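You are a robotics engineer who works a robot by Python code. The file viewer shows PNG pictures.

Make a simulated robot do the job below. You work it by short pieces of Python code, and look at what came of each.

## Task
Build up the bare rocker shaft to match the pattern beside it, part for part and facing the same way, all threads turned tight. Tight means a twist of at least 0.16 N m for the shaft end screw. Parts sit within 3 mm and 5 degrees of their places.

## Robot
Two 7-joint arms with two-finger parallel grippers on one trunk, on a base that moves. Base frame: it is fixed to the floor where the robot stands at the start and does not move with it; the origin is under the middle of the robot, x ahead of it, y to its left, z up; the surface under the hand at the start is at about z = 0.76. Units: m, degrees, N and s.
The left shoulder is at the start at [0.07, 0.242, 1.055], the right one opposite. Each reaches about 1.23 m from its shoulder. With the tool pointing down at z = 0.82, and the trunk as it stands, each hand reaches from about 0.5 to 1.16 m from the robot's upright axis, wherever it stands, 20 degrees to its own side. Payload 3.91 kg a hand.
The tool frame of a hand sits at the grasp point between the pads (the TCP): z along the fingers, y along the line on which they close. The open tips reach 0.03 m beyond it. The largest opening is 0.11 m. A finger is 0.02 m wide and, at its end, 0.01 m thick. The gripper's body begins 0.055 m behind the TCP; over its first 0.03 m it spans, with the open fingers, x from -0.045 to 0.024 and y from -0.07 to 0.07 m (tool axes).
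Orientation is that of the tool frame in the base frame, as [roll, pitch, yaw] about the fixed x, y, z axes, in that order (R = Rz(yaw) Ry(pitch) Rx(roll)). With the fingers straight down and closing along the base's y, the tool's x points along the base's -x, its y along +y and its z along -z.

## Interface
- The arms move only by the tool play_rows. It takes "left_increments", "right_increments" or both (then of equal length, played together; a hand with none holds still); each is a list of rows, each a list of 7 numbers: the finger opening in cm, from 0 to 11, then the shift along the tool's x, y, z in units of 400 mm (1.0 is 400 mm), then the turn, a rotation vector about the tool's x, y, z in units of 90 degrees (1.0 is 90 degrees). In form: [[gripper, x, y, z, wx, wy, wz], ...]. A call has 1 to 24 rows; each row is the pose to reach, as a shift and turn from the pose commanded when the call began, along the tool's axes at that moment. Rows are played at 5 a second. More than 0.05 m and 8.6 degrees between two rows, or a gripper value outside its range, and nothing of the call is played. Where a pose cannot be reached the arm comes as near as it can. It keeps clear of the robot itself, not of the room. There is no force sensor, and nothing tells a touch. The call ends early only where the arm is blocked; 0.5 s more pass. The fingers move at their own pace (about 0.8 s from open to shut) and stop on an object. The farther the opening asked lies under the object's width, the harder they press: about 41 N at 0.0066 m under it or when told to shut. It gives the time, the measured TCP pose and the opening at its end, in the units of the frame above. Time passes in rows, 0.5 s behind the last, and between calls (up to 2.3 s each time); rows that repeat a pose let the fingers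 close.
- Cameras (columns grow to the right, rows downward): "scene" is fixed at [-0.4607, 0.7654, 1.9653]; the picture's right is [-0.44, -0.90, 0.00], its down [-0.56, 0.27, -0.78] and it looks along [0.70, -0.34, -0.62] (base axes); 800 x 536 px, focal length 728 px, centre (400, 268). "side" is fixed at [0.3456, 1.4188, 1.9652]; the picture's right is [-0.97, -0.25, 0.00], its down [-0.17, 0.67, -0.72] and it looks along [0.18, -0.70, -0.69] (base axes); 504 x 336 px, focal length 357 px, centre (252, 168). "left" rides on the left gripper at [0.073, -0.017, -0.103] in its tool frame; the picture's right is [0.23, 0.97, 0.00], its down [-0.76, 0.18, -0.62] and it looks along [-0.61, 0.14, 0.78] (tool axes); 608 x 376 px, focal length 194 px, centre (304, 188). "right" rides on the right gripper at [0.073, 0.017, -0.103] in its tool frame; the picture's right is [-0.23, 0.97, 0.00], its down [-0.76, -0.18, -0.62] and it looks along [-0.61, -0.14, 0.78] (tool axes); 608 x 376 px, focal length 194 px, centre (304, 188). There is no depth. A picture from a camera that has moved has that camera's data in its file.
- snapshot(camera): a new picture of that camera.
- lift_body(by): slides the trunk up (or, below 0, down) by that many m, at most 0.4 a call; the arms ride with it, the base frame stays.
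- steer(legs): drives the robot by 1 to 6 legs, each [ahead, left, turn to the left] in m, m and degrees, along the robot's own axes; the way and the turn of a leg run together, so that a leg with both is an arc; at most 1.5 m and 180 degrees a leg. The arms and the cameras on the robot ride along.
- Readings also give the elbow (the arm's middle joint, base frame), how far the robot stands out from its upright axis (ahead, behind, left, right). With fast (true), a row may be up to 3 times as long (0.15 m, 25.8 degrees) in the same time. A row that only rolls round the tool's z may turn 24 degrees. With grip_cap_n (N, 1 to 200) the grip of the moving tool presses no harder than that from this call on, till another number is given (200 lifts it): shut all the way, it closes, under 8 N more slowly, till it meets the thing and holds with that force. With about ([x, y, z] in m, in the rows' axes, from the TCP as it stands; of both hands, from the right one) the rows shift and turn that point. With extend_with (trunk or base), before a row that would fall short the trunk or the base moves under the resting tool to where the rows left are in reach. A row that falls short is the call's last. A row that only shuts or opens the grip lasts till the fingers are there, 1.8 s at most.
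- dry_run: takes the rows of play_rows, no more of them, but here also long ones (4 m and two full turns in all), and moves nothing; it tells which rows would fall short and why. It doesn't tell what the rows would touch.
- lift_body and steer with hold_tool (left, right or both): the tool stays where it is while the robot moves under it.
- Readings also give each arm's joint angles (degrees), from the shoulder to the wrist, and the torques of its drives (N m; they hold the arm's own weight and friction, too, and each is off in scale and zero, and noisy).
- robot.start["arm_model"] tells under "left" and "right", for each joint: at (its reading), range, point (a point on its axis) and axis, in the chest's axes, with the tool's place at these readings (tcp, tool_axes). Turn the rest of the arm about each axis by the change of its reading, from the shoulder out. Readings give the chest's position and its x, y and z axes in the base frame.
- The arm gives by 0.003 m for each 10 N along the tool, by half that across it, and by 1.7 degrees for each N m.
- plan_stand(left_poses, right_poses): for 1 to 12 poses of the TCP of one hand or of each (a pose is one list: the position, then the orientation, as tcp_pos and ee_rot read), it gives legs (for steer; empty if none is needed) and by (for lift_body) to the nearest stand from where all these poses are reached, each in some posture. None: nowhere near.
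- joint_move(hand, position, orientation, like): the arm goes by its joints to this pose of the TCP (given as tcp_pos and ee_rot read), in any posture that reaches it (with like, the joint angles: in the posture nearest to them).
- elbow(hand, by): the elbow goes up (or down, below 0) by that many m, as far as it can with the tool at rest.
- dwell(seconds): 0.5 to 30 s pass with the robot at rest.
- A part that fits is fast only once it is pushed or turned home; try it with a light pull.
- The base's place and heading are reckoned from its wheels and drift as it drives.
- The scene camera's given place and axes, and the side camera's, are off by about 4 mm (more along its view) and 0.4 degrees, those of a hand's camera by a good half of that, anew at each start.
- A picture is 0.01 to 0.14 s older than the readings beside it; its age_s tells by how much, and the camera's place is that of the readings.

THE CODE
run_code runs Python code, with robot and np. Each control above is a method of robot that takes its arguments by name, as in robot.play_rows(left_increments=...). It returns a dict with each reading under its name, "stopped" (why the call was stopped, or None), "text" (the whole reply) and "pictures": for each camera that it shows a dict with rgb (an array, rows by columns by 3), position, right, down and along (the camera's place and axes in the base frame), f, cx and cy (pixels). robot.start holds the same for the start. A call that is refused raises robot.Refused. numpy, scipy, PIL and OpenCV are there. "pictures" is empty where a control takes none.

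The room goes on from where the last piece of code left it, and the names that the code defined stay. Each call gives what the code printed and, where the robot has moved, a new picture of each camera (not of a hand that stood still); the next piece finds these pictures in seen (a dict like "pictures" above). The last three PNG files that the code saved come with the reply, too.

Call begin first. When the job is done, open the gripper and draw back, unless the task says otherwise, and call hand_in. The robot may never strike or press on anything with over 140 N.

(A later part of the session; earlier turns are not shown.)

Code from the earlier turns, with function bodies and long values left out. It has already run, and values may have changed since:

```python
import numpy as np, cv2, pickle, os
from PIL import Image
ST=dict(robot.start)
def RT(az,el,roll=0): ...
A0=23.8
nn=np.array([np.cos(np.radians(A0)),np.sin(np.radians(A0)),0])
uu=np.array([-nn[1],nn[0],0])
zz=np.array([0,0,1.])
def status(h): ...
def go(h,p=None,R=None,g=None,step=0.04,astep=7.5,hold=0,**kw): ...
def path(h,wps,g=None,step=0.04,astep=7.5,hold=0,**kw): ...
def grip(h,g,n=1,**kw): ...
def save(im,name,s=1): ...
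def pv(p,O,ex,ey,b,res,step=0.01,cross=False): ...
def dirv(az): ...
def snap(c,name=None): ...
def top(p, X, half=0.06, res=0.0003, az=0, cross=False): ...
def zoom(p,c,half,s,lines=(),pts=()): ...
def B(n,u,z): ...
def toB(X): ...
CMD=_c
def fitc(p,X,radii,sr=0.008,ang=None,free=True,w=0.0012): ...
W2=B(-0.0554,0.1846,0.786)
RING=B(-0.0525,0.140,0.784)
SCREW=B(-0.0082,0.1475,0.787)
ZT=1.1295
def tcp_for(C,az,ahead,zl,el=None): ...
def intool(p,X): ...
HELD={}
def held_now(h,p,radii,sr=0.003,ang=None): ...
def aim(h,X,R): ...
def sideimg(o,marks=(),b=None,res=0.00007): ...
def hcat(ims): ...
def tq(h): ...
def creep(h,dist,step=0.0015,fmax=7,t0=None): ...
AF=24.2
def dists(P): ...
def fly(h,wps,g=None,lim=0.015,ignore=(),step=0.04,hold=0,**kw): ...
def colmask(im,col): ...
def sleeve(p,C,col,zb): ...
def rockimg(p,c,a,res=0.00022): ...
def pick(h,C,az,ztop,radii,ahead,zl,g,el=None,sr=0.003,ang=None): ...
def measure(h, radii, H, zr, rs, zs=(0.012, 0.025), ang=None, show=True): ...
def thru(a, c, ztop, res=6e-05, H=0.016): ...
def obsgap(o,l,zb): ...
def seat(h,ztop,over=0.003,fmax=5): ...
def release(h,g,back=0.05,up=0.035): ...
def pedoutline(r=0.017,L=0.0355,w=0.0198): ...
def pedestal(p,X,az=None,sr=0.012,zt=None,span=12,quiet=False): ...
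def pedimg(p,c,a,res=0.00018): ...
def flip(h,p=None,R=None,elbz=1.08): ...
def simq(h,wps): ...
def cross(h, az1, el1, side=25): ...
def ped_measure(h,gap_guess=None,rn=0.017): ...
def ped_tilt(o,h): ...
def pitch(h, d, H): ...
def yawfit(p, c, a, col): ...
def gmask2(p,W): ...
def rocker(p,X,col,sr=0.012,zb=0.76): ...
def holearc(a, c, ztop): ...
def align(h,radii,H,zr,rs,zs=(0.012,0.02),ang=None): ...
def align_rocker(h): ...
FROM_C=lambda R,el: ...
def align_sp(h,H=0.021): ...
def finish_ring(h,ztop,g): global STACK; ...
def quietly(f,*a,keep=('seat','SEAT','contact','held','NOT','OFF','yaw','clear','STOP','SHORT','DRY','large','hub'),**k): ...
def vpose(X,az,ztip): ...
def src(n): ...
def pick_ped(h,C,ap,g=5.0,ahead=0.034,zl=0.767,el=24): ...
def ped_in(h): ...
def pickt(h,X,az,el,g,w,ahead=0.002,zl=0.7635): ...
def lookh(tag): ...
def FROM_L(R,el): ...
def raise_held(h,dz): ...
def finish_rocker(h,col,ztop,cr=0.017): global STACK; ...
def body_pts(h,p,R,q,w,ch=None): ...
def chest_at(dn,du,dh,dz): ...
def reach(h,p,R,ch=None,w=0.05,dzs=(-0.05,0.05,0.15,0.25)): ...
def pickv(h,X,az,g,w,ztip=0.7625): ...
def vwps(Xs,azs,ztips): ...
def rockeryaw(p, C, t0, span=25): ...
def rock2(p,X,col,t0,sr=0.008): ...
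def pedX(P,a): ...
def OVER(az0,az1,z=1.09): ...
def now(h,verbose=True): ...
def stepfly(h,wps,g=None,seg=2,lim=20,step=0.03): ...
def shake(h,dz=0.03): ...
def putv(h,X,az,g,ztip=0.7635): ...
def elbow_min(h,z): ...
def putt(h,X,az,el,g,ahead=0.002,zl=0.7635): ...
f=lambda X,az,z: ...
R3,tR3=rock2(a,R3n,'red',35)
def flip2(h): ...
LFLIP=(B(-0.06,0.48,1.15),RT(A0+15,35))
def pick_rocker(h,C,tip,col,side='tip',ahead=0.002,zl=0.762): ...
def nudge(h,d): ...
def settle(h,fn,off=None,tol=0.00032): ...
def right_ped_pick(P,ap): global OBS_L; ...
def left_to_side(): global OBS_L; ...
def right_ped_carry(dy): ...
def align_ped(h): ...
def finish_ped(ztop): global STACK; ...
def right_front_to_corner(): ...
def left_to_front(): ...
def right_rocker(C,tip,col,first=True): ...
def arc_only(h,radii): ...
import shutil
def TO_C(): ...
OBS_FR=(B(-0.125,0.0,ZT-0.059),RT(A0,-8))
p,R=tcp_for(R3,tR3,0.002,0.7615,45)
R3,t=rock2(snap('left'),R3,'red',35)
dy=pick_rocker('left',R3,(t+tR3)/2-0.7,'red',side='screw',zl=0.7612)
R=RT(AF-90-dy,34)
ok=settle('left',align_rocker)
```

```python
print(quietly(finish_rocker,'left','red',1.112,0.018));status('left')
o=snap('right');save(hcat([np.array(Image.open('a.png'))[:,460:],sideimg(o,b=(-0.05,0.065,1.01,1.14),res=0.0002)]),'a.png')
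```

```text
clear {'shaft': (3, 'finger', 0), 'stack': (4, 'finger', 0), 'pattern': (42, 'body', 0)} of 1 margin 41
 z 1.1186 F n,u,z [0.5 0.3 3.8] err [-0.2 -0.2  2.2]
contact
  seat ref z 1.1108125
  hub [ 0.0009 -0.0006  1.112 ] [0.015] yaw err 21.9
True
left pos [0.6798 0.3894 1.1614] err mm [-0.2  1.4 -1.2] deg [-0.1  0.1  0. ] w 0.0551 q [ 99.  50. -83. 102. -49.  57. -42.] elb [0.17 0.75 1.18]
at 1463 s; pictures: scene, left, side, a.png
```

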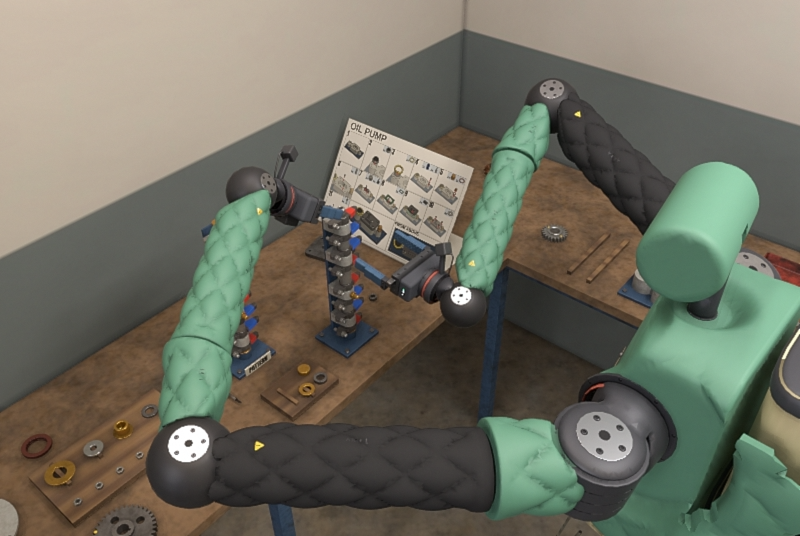

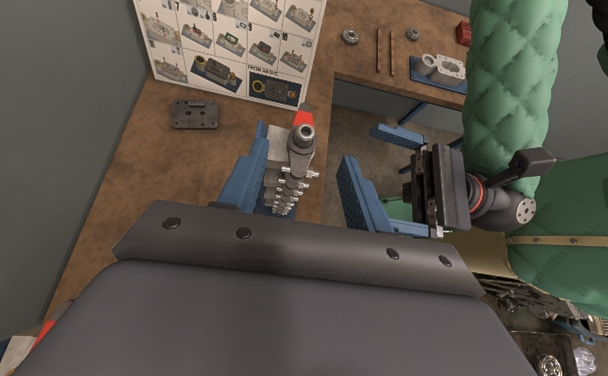

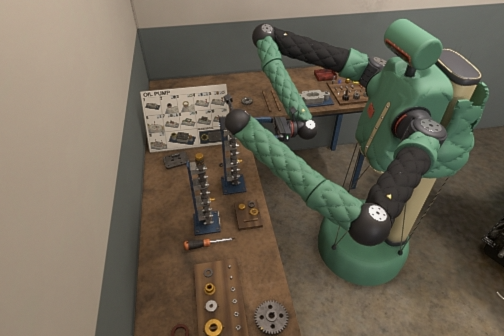

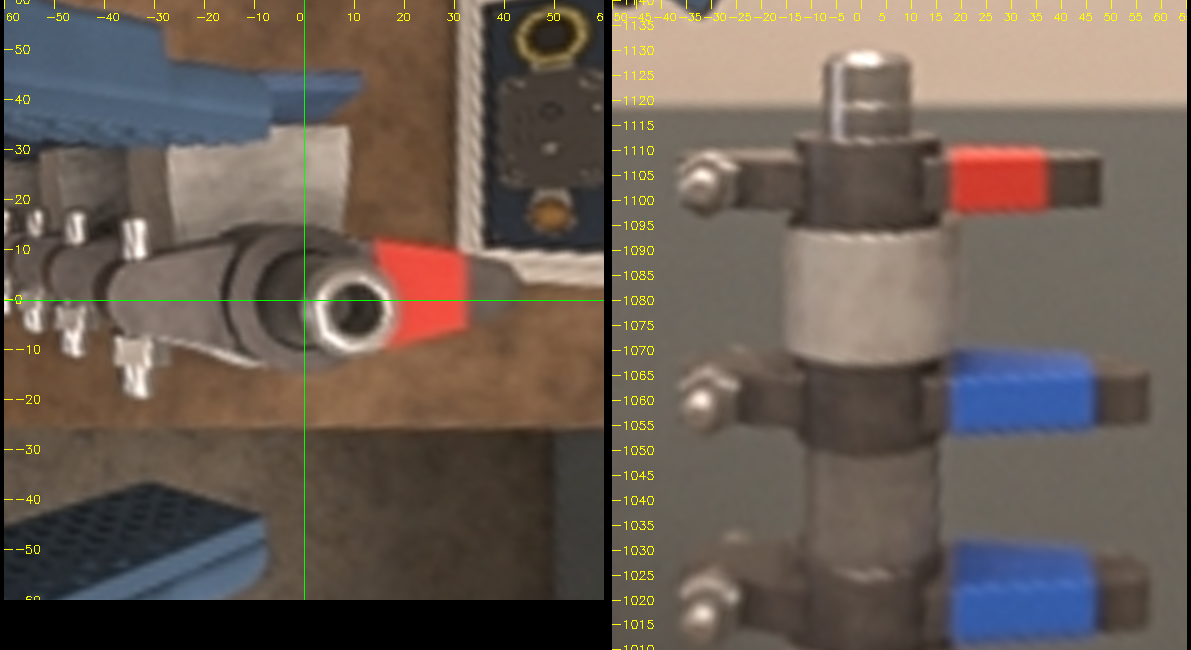

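```python
PT=B(0.138,0.196,0)
azp=A0-35
fly('left',[(B(-0.04,0.14,1.17),RT(A0-85,30)),(B(-0.03,0.27,1.13),RT(A0-60,10)),(np.r_[(PT-0.085*dirv(azp))[:2],1.068],RT(azp,-8))],g=11,hold=1);now('left')
o=snap('left');v=PT-o['position'];v[2]=0;v/=np.linalg.norm(v);lat=np.cross(v,zz)
im1=pv(o,np.array([PT[0],PT[1],0]),lat,zz,(-0.045,0.045,1.075,1.15),0.0001,step=0.005)
save(im1,'a.png')
```

```text
clear {'shaft': (57, 'finger', 0), 'stack': (41, 'finger', 0), 'pattern': (36, 'finger', 12)} of 13 margin 28
left pos [0.6644 0.5866 1.0676] err mm [-1.2 -0.4 -0.4] deg [-0.1  0.3  0.1] w 0.1097 q [ 75.  69. -80. 115. -42. -16. -56.] elb [0.   0.79 1.07]
  now {'pattern': (36, 'finger')} elb [-0.46  0.7   1.07]
at 1467 s; pictures: scene, left, side, a.png
```

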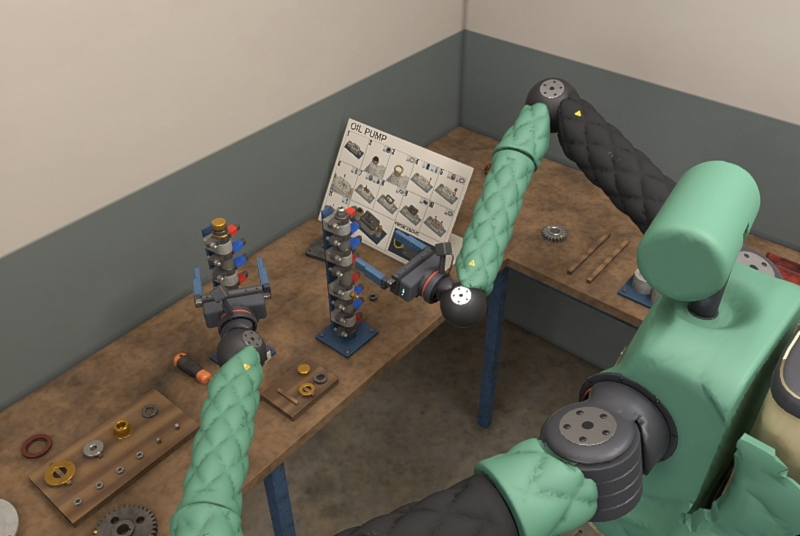

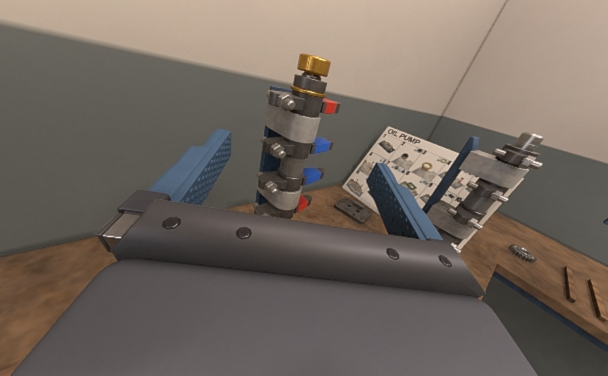

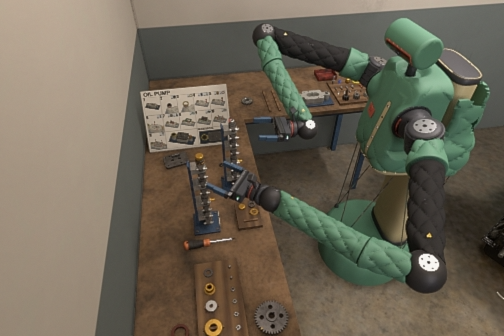

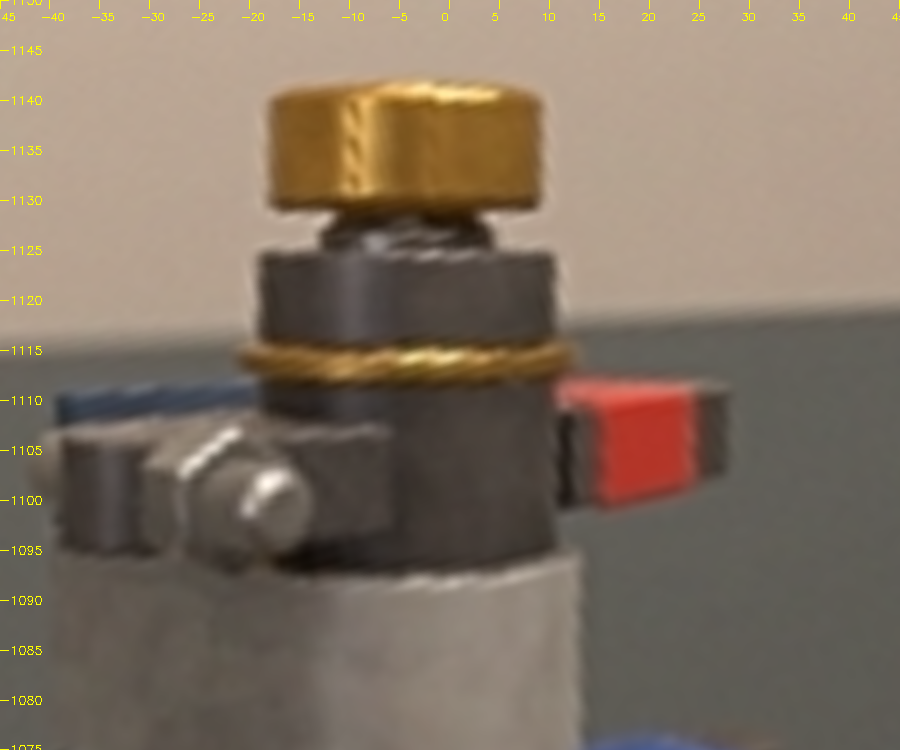

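```python
fly('left',[(B(-0.01,0.33,1.12),RT(A0-20,0)),(B(-0.05,0.42,1.15),RT(A0+5,20)),LFLIP],g=4.5,quiet=True);status('left')
if ST['left_joint angles'][5]<0: flip2('left')
fly('left',[(B(-0.08,0.36,1.05),RT(A0-35,45)),(B(-0.07,0.23,0.87),RT(A0-55,55))],g=6,hold=1);now('left')
a=snap('left')
print(toB(W2),toB(RING),toB(SCREW))
save(top(a,B(-0.04,0.17,0.786),half=0.07,res=0.00016,az=A0),'a.png')
```

```text
clear {'pattern': (56, 'finger', 0)} of 12 margin 15
left pos [0.4558 0.7489 1.1513] err mm [0.9 1.  1.3] deg [-0.1 -0.1 -0.3] w 0.0452 q [ 111.   84.  -94.  125.   54.  -73. -119.] elb [-0.14  0.78  1.15]
  like [ 111.   84.  -94.  125. -126.   73.   61.] margin 19
left pos [0.4559 0.7494 1.1509] err mm [1.  1.5 0.9] deg [-0.1  0.  -0.1] w 0.0452 q [ 115.   84.  -98.  125. -125.   74.   61.] elb [-0.14  0.78  1.15]
  clear {} of 13 margin 19
left pos [0.5444 0.5172 0.87  ] err mm [-0.5 -0.5  0. ] deg [-0.  -0.2 -0. ] w 0.0598 q [  92.   69. -102.  122.  -95.   46.    0.] elb [0.   0.79 1.11]
  now {} elb [-0.46  0.7   1.11]
[-0.0539  0.1889  0.786 ] [-0.051   0.1443  0.784 ] [-0.0067  0.1518  0.787 ]
at 1479 s; pictures: scene, left, side, a.png
```

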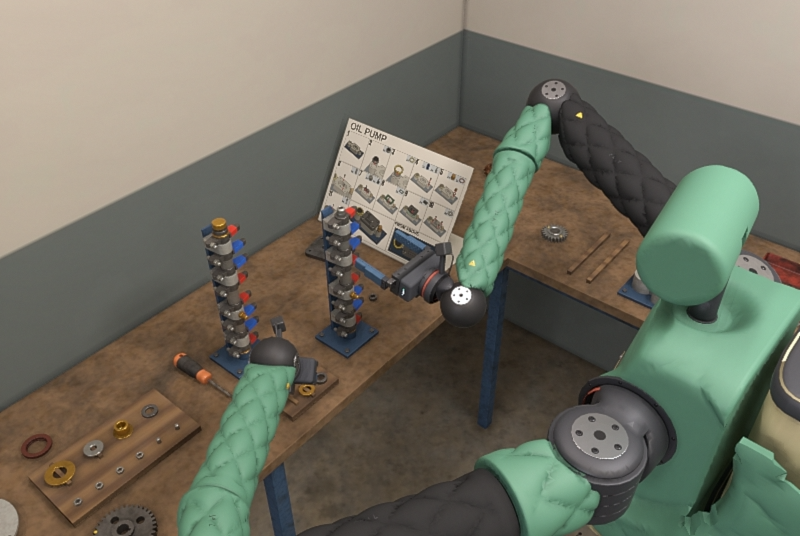

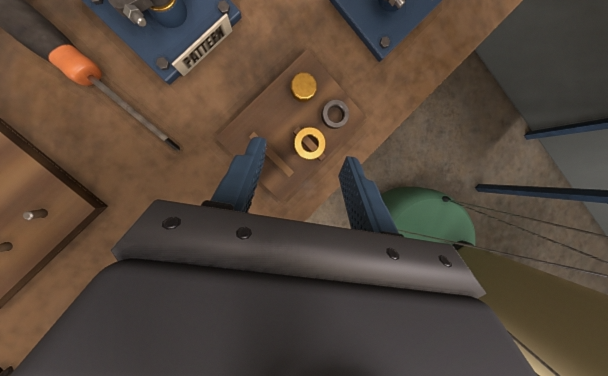

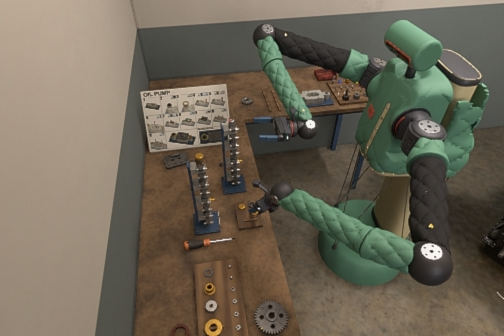

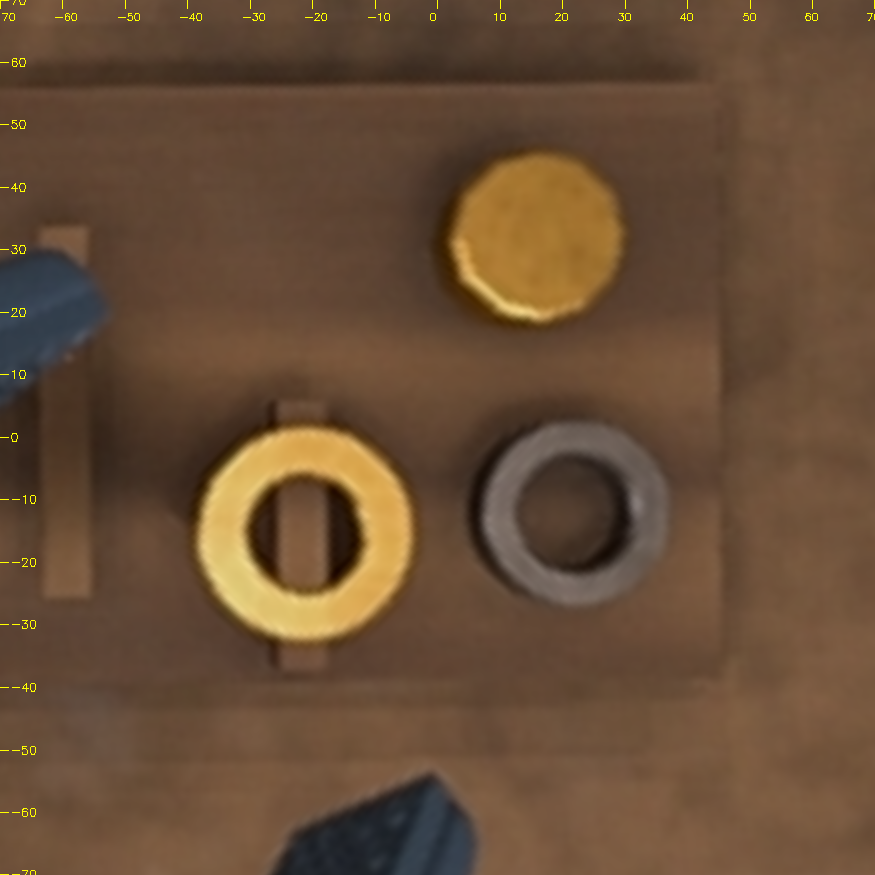

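```python
WR=[0.0095,0.0172]
W2,rr,q=fitc(a,B(-0.0555,0.191,0.786),WR,0.004);print(W2,rr,q)
RING,rr2,q=fitc(a,B(-0.052,0.148,0.7855),[0.0095,0.0147],0.004);print(RING,rr2,q)
SCREW,rr3,q=fitc(a,B(-0.008,0.154,0.788),[0.0133],0.004);print(SCREW,rr3,q)
azw=A0-45
p,R=tcp_for(W2,azw,0.001,0.7778,30)
fly('left',[(p+0.045*zz,R)],g=4.6,lim=0.005,quiet=True)
d,c=pick('left',W2,azw,0.786,WR,0.001,0.7778,4.6,el=30)
status('left')
```

```text
[0.574 0.488 0.786] [0.0092 0.017 ] 0.7397260273972602
[0.5944 0.4497 0.7855] [0.0095 0.0148] 0.7123287671232876
[0.6316 0.4738 0.788 ] [0.0132] 0.684931506849315
  clear {} of 4 margin 20
  seen [0.5731 0.4886 0.786 ] [-0.9  0.6  0. ] [18.5 34. ] 0.79
left pos [0.5549 0.4959 0.8019] err mm [0.  0.4 0.4] deg [-0.1 -0.1  0. ] w 0.0459 q [  68.   71.  -92.  124. -143.   19.   39.] elb [-0.03  0.79  1.03]
left pos [0.5548 0.4959 0.8023] err mm [-0.1  0.4  0.8] deg [-0.4 -0.1 -0.1] w 0.0322 q [  68.   71.  -92.  124. -143.   19.   39.] elb [-0.03  0.79  1.04]
  in hand [-0.0033  0.0004  0.0258] [18.7 34. ] 0.79
  in hand [-0.0035 -0.      0.026 ] [18.6 33.9] 0.66
  lifted [-0.0033  0.0002  0.0261] [19.4 33.8] 0.69 w 0.0322
left pos [0.5548 0.4954 0.8309] err mm [-0.1 -0.1 -0.6] deg [-0.3  0.  -0.1] w 0.0322 q [  75.   72.  -94.  125. -138.   21.   37.] elb [-0.03  0.79  1.05]
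at 1485 s; pictures: scene, left, side, a.png
```

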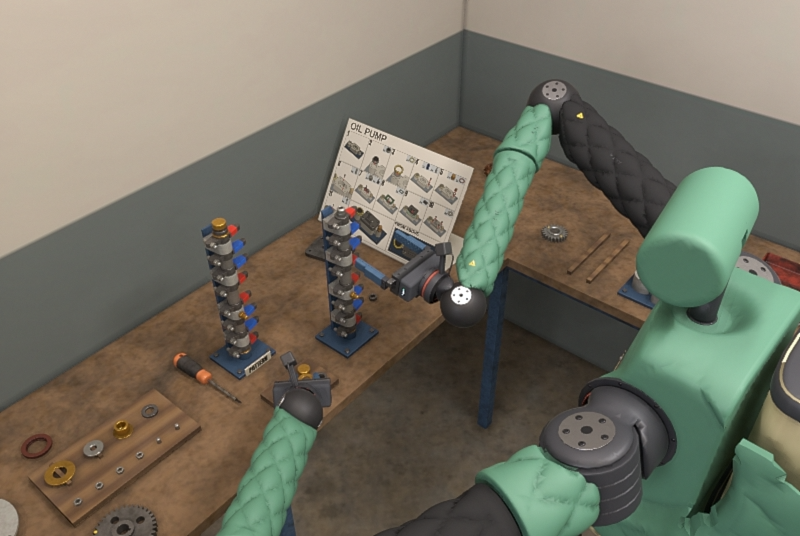

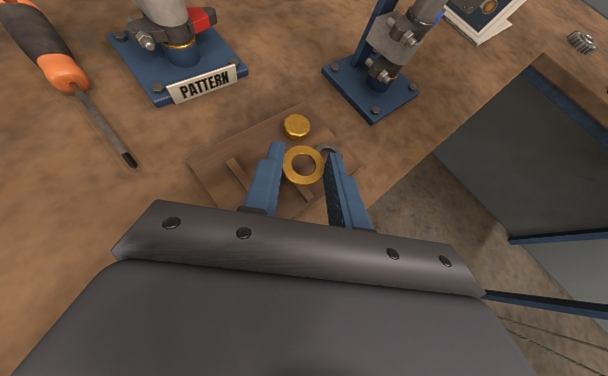

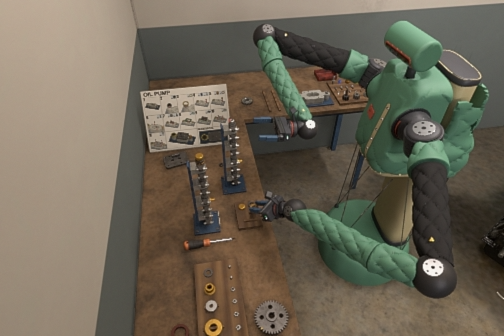

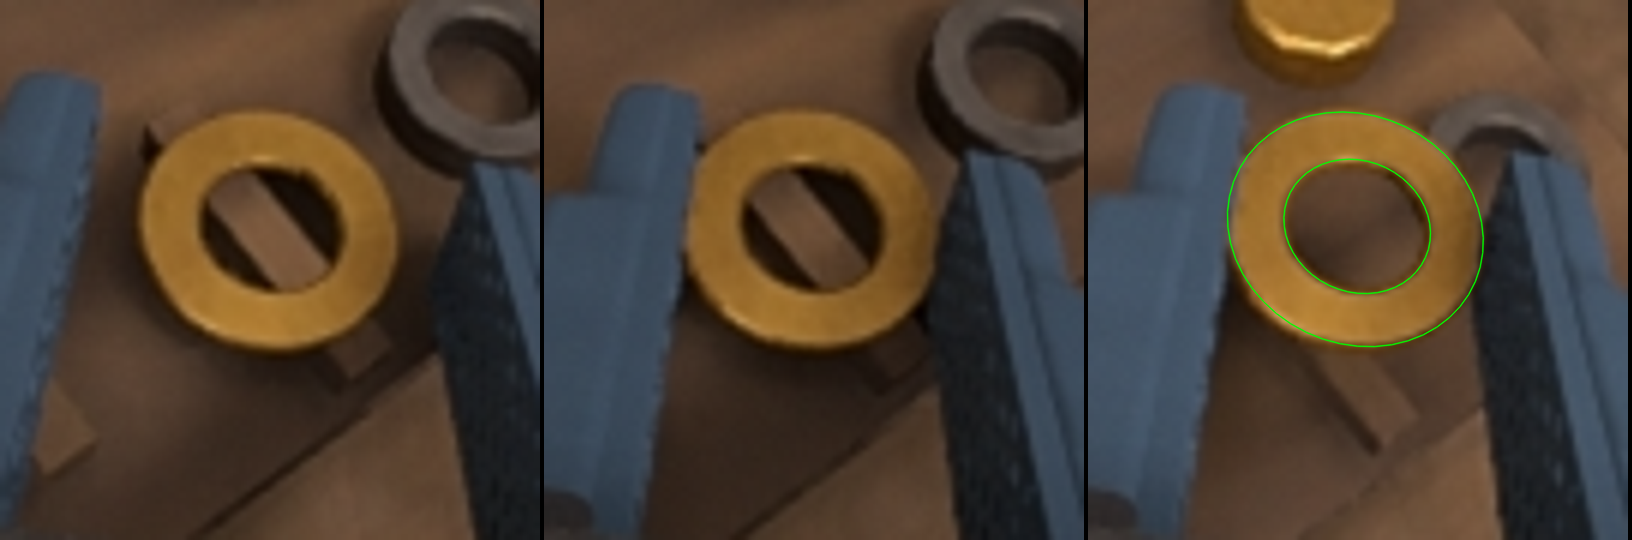

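```python
a,b=shake('left',0.015);c2,rr,q=held_now('left',b,WR,0.002,None);print(intool(b,c2),HELD['left'])
R=RT(AF-90,30)
fly('left',[(B(-0.05,0.21,0.93),RT(A0-60,30)),(B(-0.03,0.20,1.10),RT(A0-80,30)),(B(-0.015,0.13,1.19),R),(B(0,0.03,1.18),R)],step=0.03)
assert ST['left_grip_width']>0.031
go('left',aim('left',B(0.001,0.0,ZT+0.003+0.004),R),step=0.006,hold=1,quiet=True)
align_w=lambda h:align(h,WR,0.003,(0.0008,0.0024),0.0170,zs=(0.003,0.009))
off=align_w('left')
```

```text
shake widths 0.0322 0.0322
[-0.0033  0.0002  0.0261] [-0.0033  0.0002  0.0261]
  clear {'shaft': (34, 'finger', 17), 'stack': (47, 'finger', 17), 'pattern': (59, 'body', 11)} of 18 margin 21
left pos [0.6908 0.3639 1.1796] err mm [ 1.1  1.  -0.4] deg [ 0.  -0.   0.1] w 0.0322 q [100.  49. -84. 103. -45.  51. -42.] elb [0.18 0.75 1.18]
  obs shaft [ 0.8 17.4 82.5] part [ 0.1 32.8 65.5] | arc x 1.1 y -0.1 (4.2) | OFF n 1.33 u 0.73 gap 4.2
at 1494 s; pictures: scene, left, side, a.png
```

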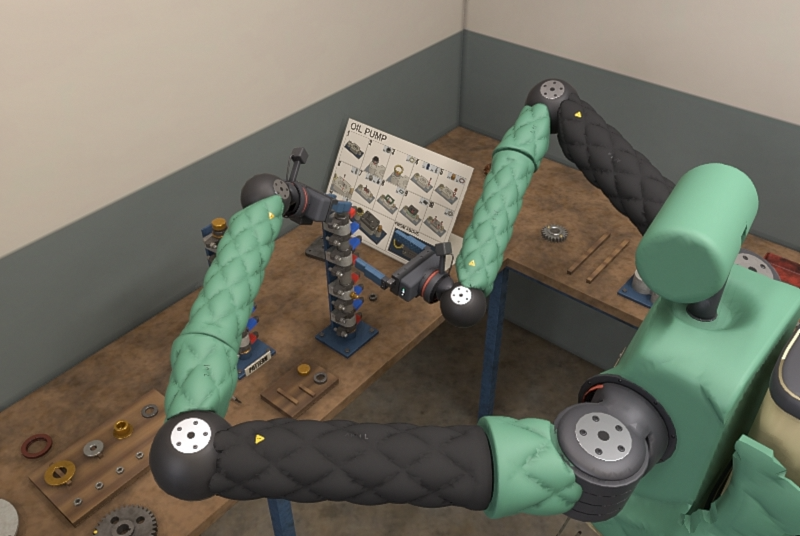

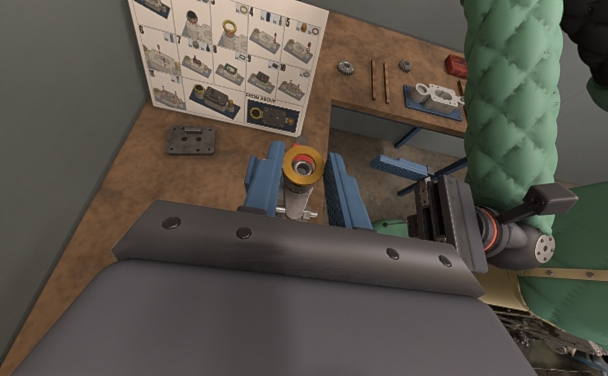

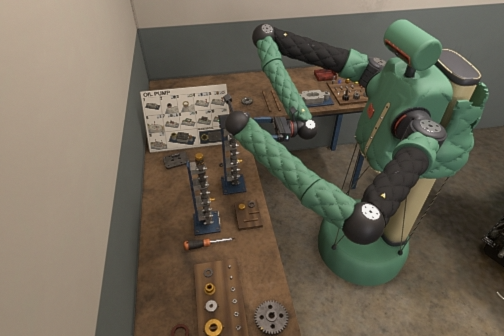

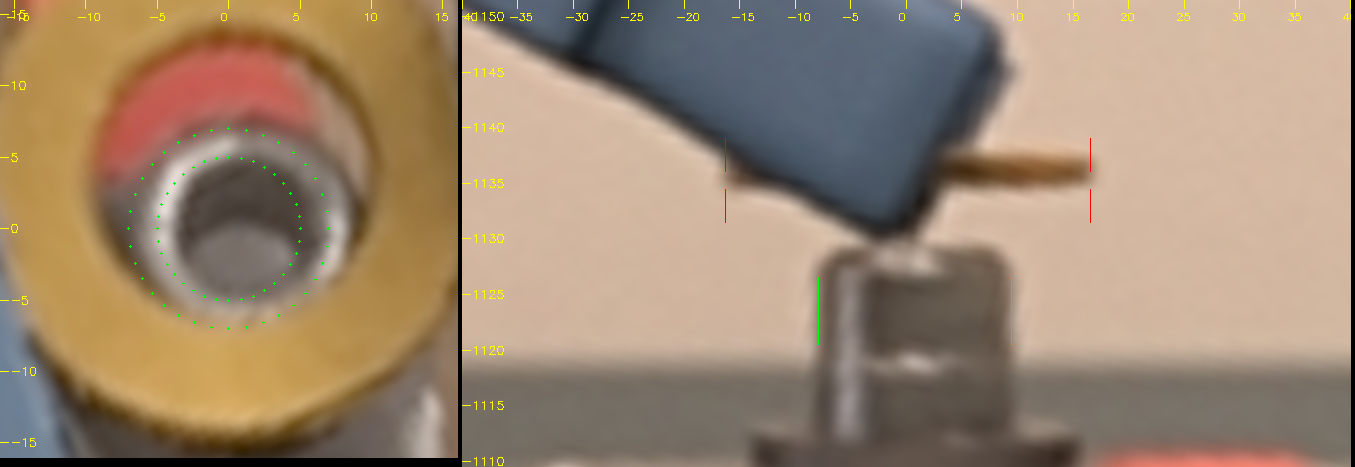

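```python
raise_held('left',0.0007)
go('left',CMD['left'][0]-0.0028*zz-0.9*off,step=0.003,hold=1,quiet=True)
align_w=lambda h:align(h,WR,0.003,(0.0003,0.0018),0.0166,zs=(0.003,0.009))
ok=settle('left',align_w,tol=0.00028);print(ok)
```

```text
[-0.0029  0.0001  0.0254]
  obs shaft [ 0.8 17.3 81.8] part [ 0.8 32.9 44.4] | arc x -0.1 y -1.2 (4.9) | OFF n -0.10 u 0.00 gap 1.9
True
at 1494 s; pictures: scene, side, a.png
```

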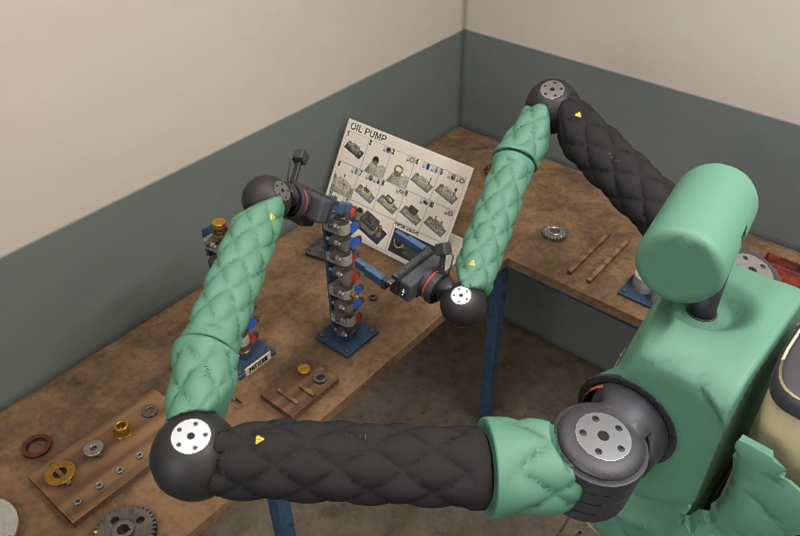

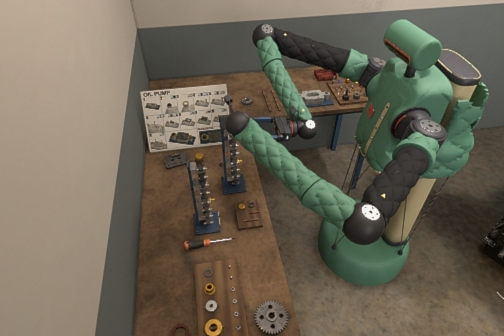

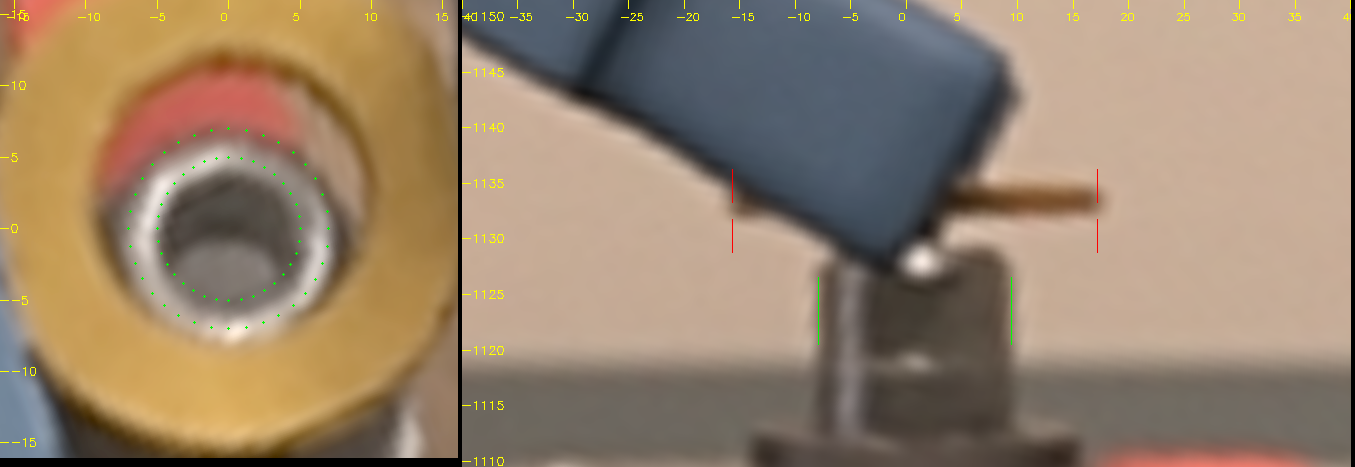

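```python
ims=[]
def sv(): 
    o=snap('right');ims.append(sideimg(o,b=(-0.025,0.025,1.10,1.145),res=0.0001))
    a=snap('left');c,rr,q=held_now('left',a,WR,0.002,None);d=np.linalg.norm(intool(a,c)-HELD['left']);print('  shift in hand %.2f'%(d*1000),np.round(rr*2000,1),round(q,2));return d<0.0005
ok=quietly(creep,'left',0.006,step=0.001,fmax=4) and sv()
if ok: ok=quietly(creep,'left',0.006,step=0.001,fmax=4) and sv()
if ok: ok=quietly(creep,'left',0.004,step=0.001,fmax=4) and sv()
if not ok: sv()
print(ok);save(hcat(ims),'a.png')
```

```text
shift in hand 0.18 [19.2 33.6] 0.66
  shift in hand 0.37 [18.8 33.5] 0.61
  shift in hand 0.17 [19.6 33.6] 0.57
True
at 1503 s; pictures: scene, left, side, a.png
```

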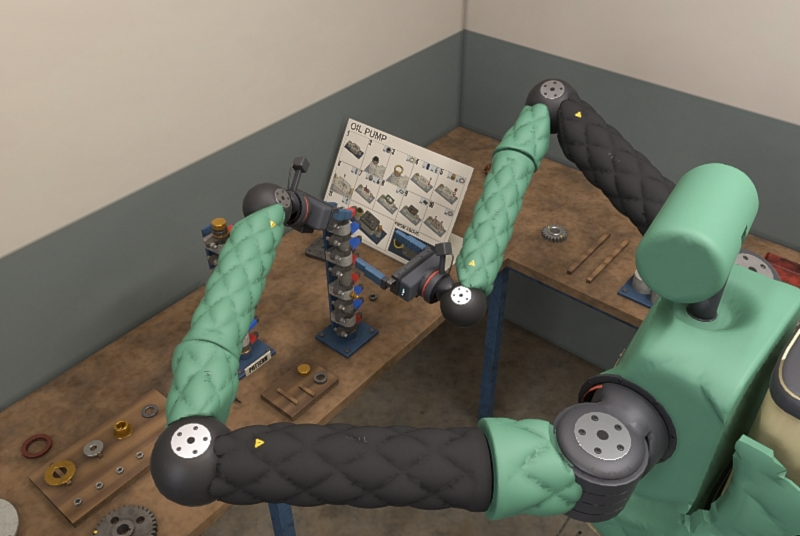

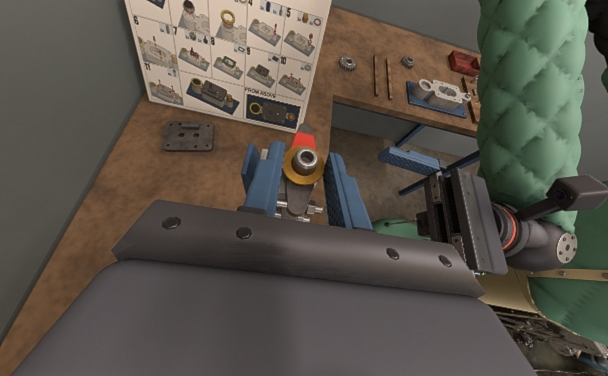

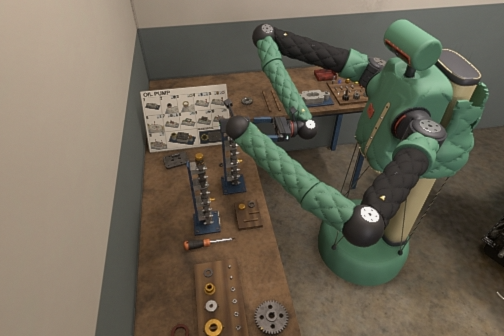

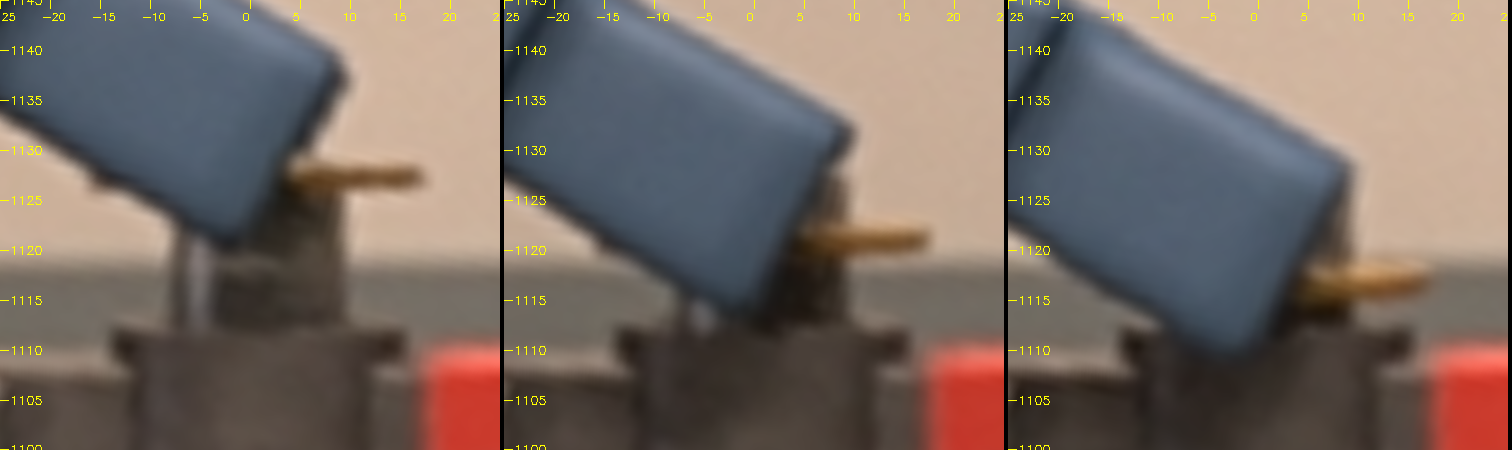

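```python
quietly(creep,'left',0.003,step=0.001,fmax=3.5)
grip('left',3.9,3,quiet=True);STACK=1.1155
p,R=CMD['left'];path('left',[(p+0.025*zz,R),(p+0.05*zz+0.05*uu,R)],step=0.01,quiet=True)
o=snap('right');im=sideimg(o,b=(-0.045,0.055,1.085,1.14),res=0.00012)
azr=A0-45
p,R=tcp_for(RING,azr,0.001,0.778,34)
fly('left',[(B(-0.02,0.16,1.17),RT(A0-85,32)),(B(-0.04,0.21,1.03),RT(A0-65,34)),(B(-0.06,0.19,0.90),RT(azr,34)),(p+0.04*zz,R)],g=4.2,lim=0.01,hold=1)
a=snap('left');RING,rr,q=fitc(a,RING,[0.0095,0.0147],0.003);print(RING,rr,q)
save(hcat([im,zoom(a,(304,165),45,5)]),'a.png')
```

```text
clear {'stack': (56, 'finger', 0)} of 13 margin 19
left pos [0.5765 0.4567 0.8427] err mm [-0.9  0.4 -0.4] deg [ 0.  -0.2  0.2] w 0.0421 q [  82.   66. -100.  126. -139.   28.   43.] elb [0.03 0.79 1.07]
[0.5943 0.4502 0.7855] [0.0097 0.0147] 0.7397260273972602
at 1511 s; pictures: scene, left, side, a.png
```

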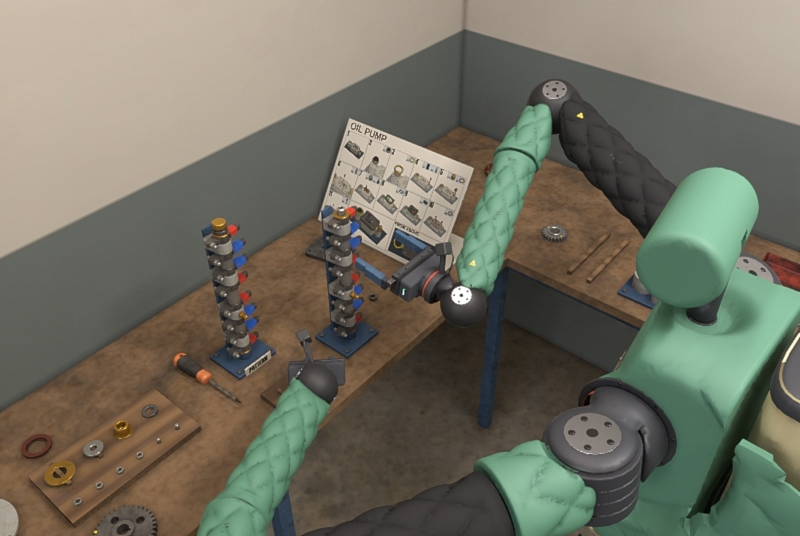

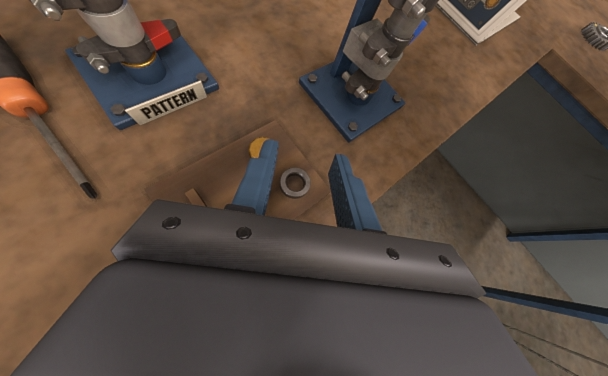

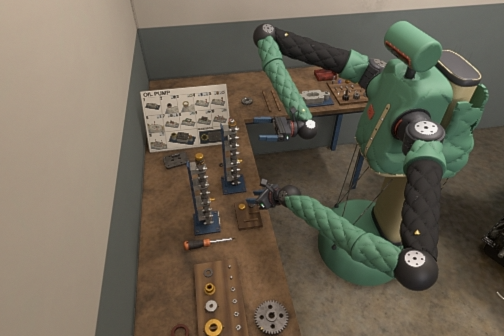

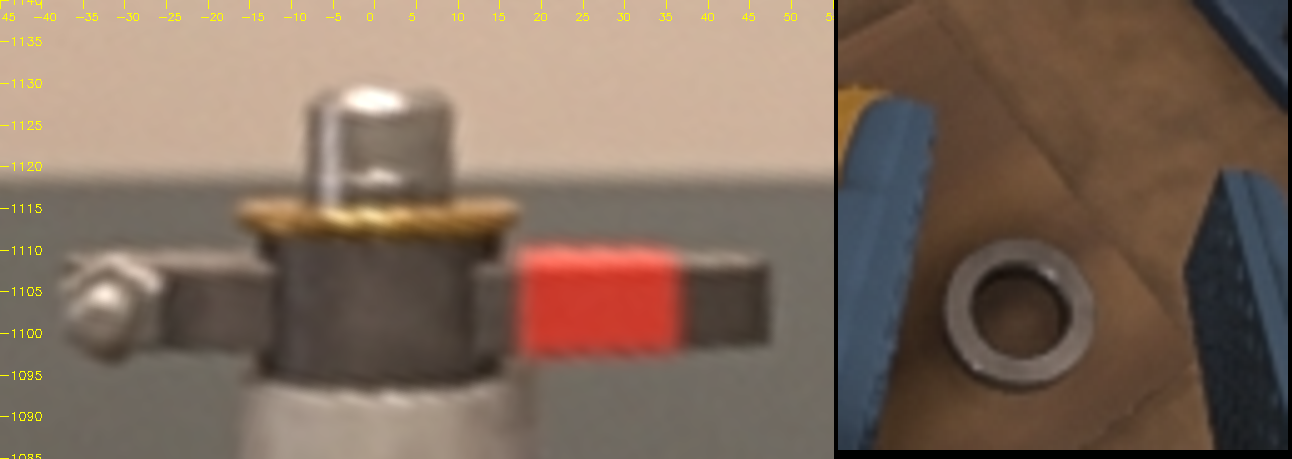

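```python
GRr=[0.0095,0.0147];azr=A0-38
d,c=pick('left',RING,azr,0.7855,GRr,0.0005,0.7773,4.0,el=34)
assert 0.028<ST['left_grip_width']<0.031
shutil.copy('a.png','g.png')
a,b=shake('left',0.015);c2,rr,q=held_now('left',b,GRr,0.002,None);print(intool(b,c2),HELD['left'])
R=RT(AF-90,34)
fly('left',[(B(-0.05,0.20,0.93),RT(A0-60,34)),(B(-0.03,0.20,1.10),RT(A0-80,34)),(B(-0.015,0.13,1.19),R),(B(0,0.03,1.185),R)],step=0.03,quiet=True)
assert ST['left_grip_width']>0.028
go('left',aim('left',B(0.0,-0.0005,ZT+0.0095+0.002),R),step=0.006,hold=1,quiet=True)
align_r=lambda h:align(h,GRr,0.0095,(0.0015,0.004),0.0147,zs=(0.003,0.009))
off=align_r('left')
```

```text
seen [0.5942 0.4484 0.7855] [-0.1 -1.8  0. ] [18.6 29.4] 0.72
left pos [0.5763 0.4549 0.8017] err mm [ 0.2  1.  -0.7] deg [-0.   0.1  0.1] w 0.0401 q [  73.   65.  -94.  126. -152.   34.   55.] elb [0.03 0.79 1.03]
left pos [0.5762 0.4546 0.8017] err mm [ 0.1  0.7 -0.7] deg [-0.1  0.1  0.1] w 0.0284 q [  72.   65.  -94.  126. -152.   34.   55.] elb [0.03 0.79 1.03]
  in hand [-0.0035  0.      0.0242] [18.5 29.1] 0.69
  in hand [-0.0033 -0.0003  0.0245] [18.7 29.3] 0.67
  lifted [-0.0033 -0.0003  0.0246] [18.5 29.4] 0.57 w 0.0284
  shake widths 0.0284 0.0284
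[-0.0032 -0.0003  0.0246] [-0.0033 -0.0003  0.0246]
  clear {'shaft': (37, 'finger', 17), 'stack': (48, 'finger', 17)} of 18 margin 19
  obs shaft [ 0.8 17.6 80.1] part [ 2.2 29.3 95.8] | arc x -0.3 y -1.7 (4.3) | OFF n -0.73 u -1.48 gap 1.2
at 1526 s; pictures: scene, left, side, g.png, a.png
```

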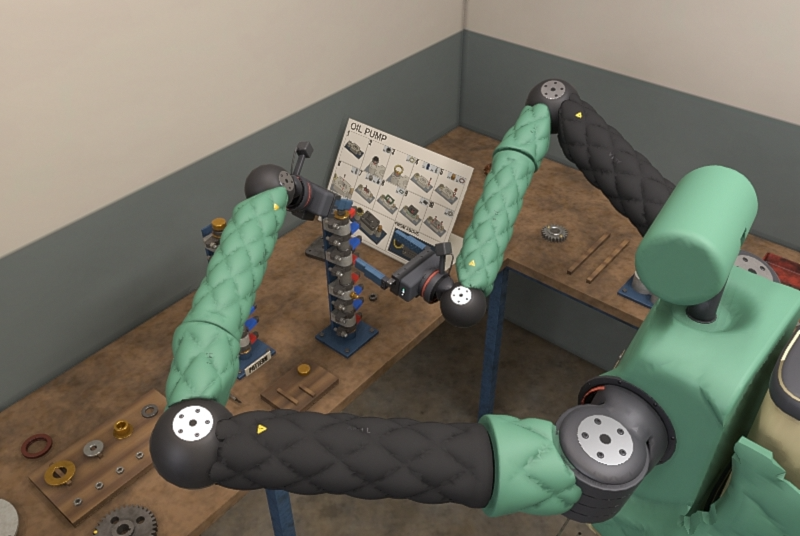

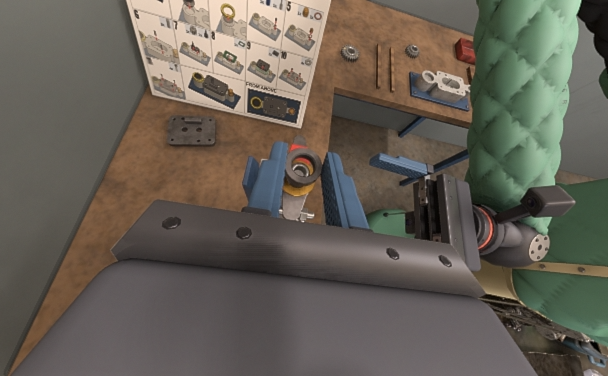

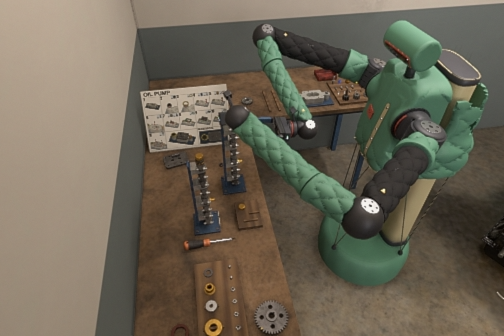

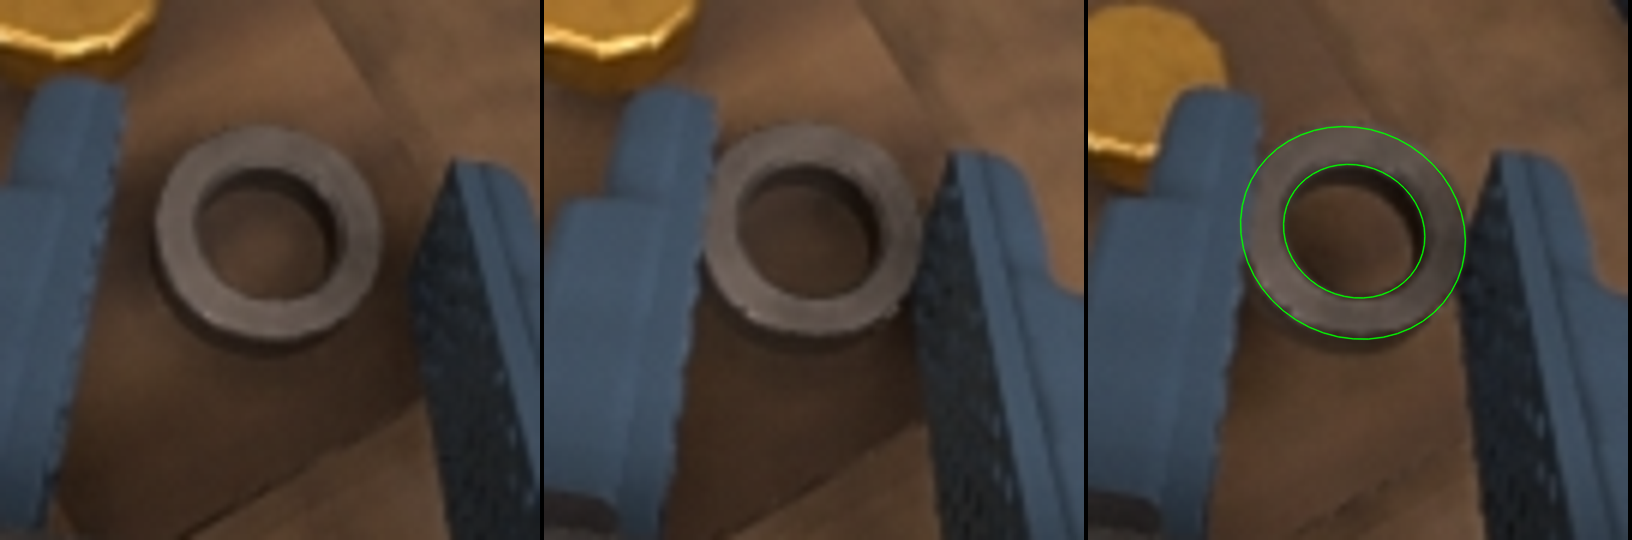

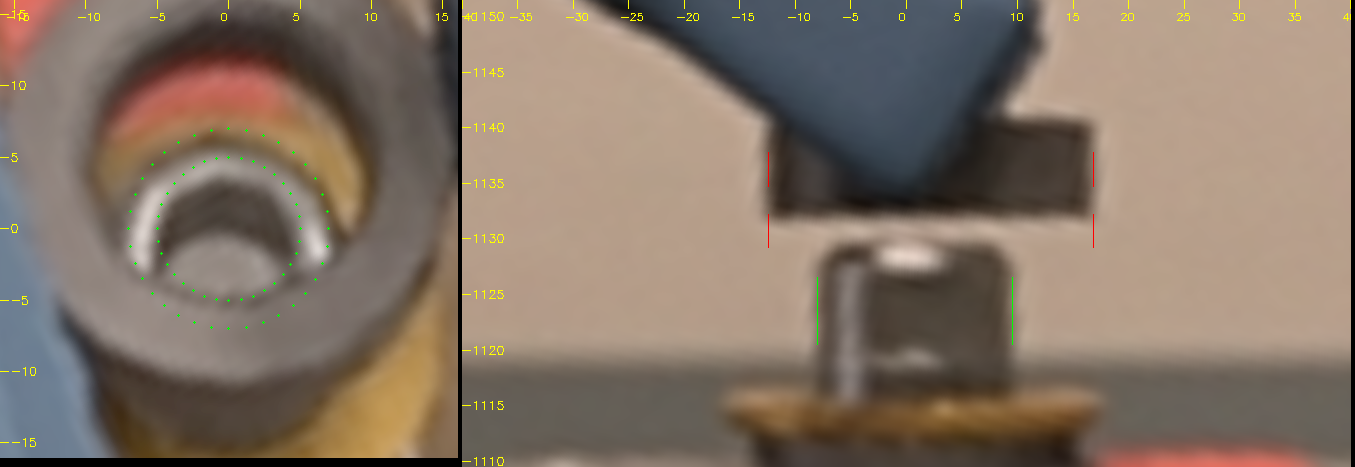

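```python
ok=settle('left',align_r,off,tol=0.00028);print(ok)
if ok:
    z0=CMD['left'][0][2]
    ok=quietly(creep,'left',0.0185,step=0.001,fmax=3.8);print(ok,'travel',z0-CMD['left'][0][2])
    o=snap('right');save(sideimg(o,b=(-0.03,0.03,1.10,1.145),res=0.0001),'a.png')
```

```text
obs shaft [ 1.  17.6 81.2] part [ 1.4 29.2 97.2] | arc x 0.3 y -0.3 (3.9) | OFF n 0.21 u -0.35 gap 1.4
  obs shaft [ 1.  17.5 78. ] part [ 0.4 29.3 98.3] | arc x -0.2 y 0.7 (4.3) | OFF n -0.05 u 0.54 gap 2.4
  obs shaft [ 1.  17.6 81.3] part [  1.5  29.2 100.2] | arc x 0.1 y -0.5 (4.2) | OFF n -0.05 u -0.54 gap 1.5
  obs shaft [ 0.8 17.6 79.9] part [-0.3 29.1 92.4] | arc x 0.2 y 1.4 (3.7) | OFF n 0.54 u 1.17 gap 2.4
  obs shaft [ 0.8 17.6 80.8] part [ 0.3 29.2 93.4] | arc x -0.5 y 0.0 (4.3) | OFF n -0.40 u 0.43 gap 1.4
False
at 1532 s; pictures: scene, side, a.png
```

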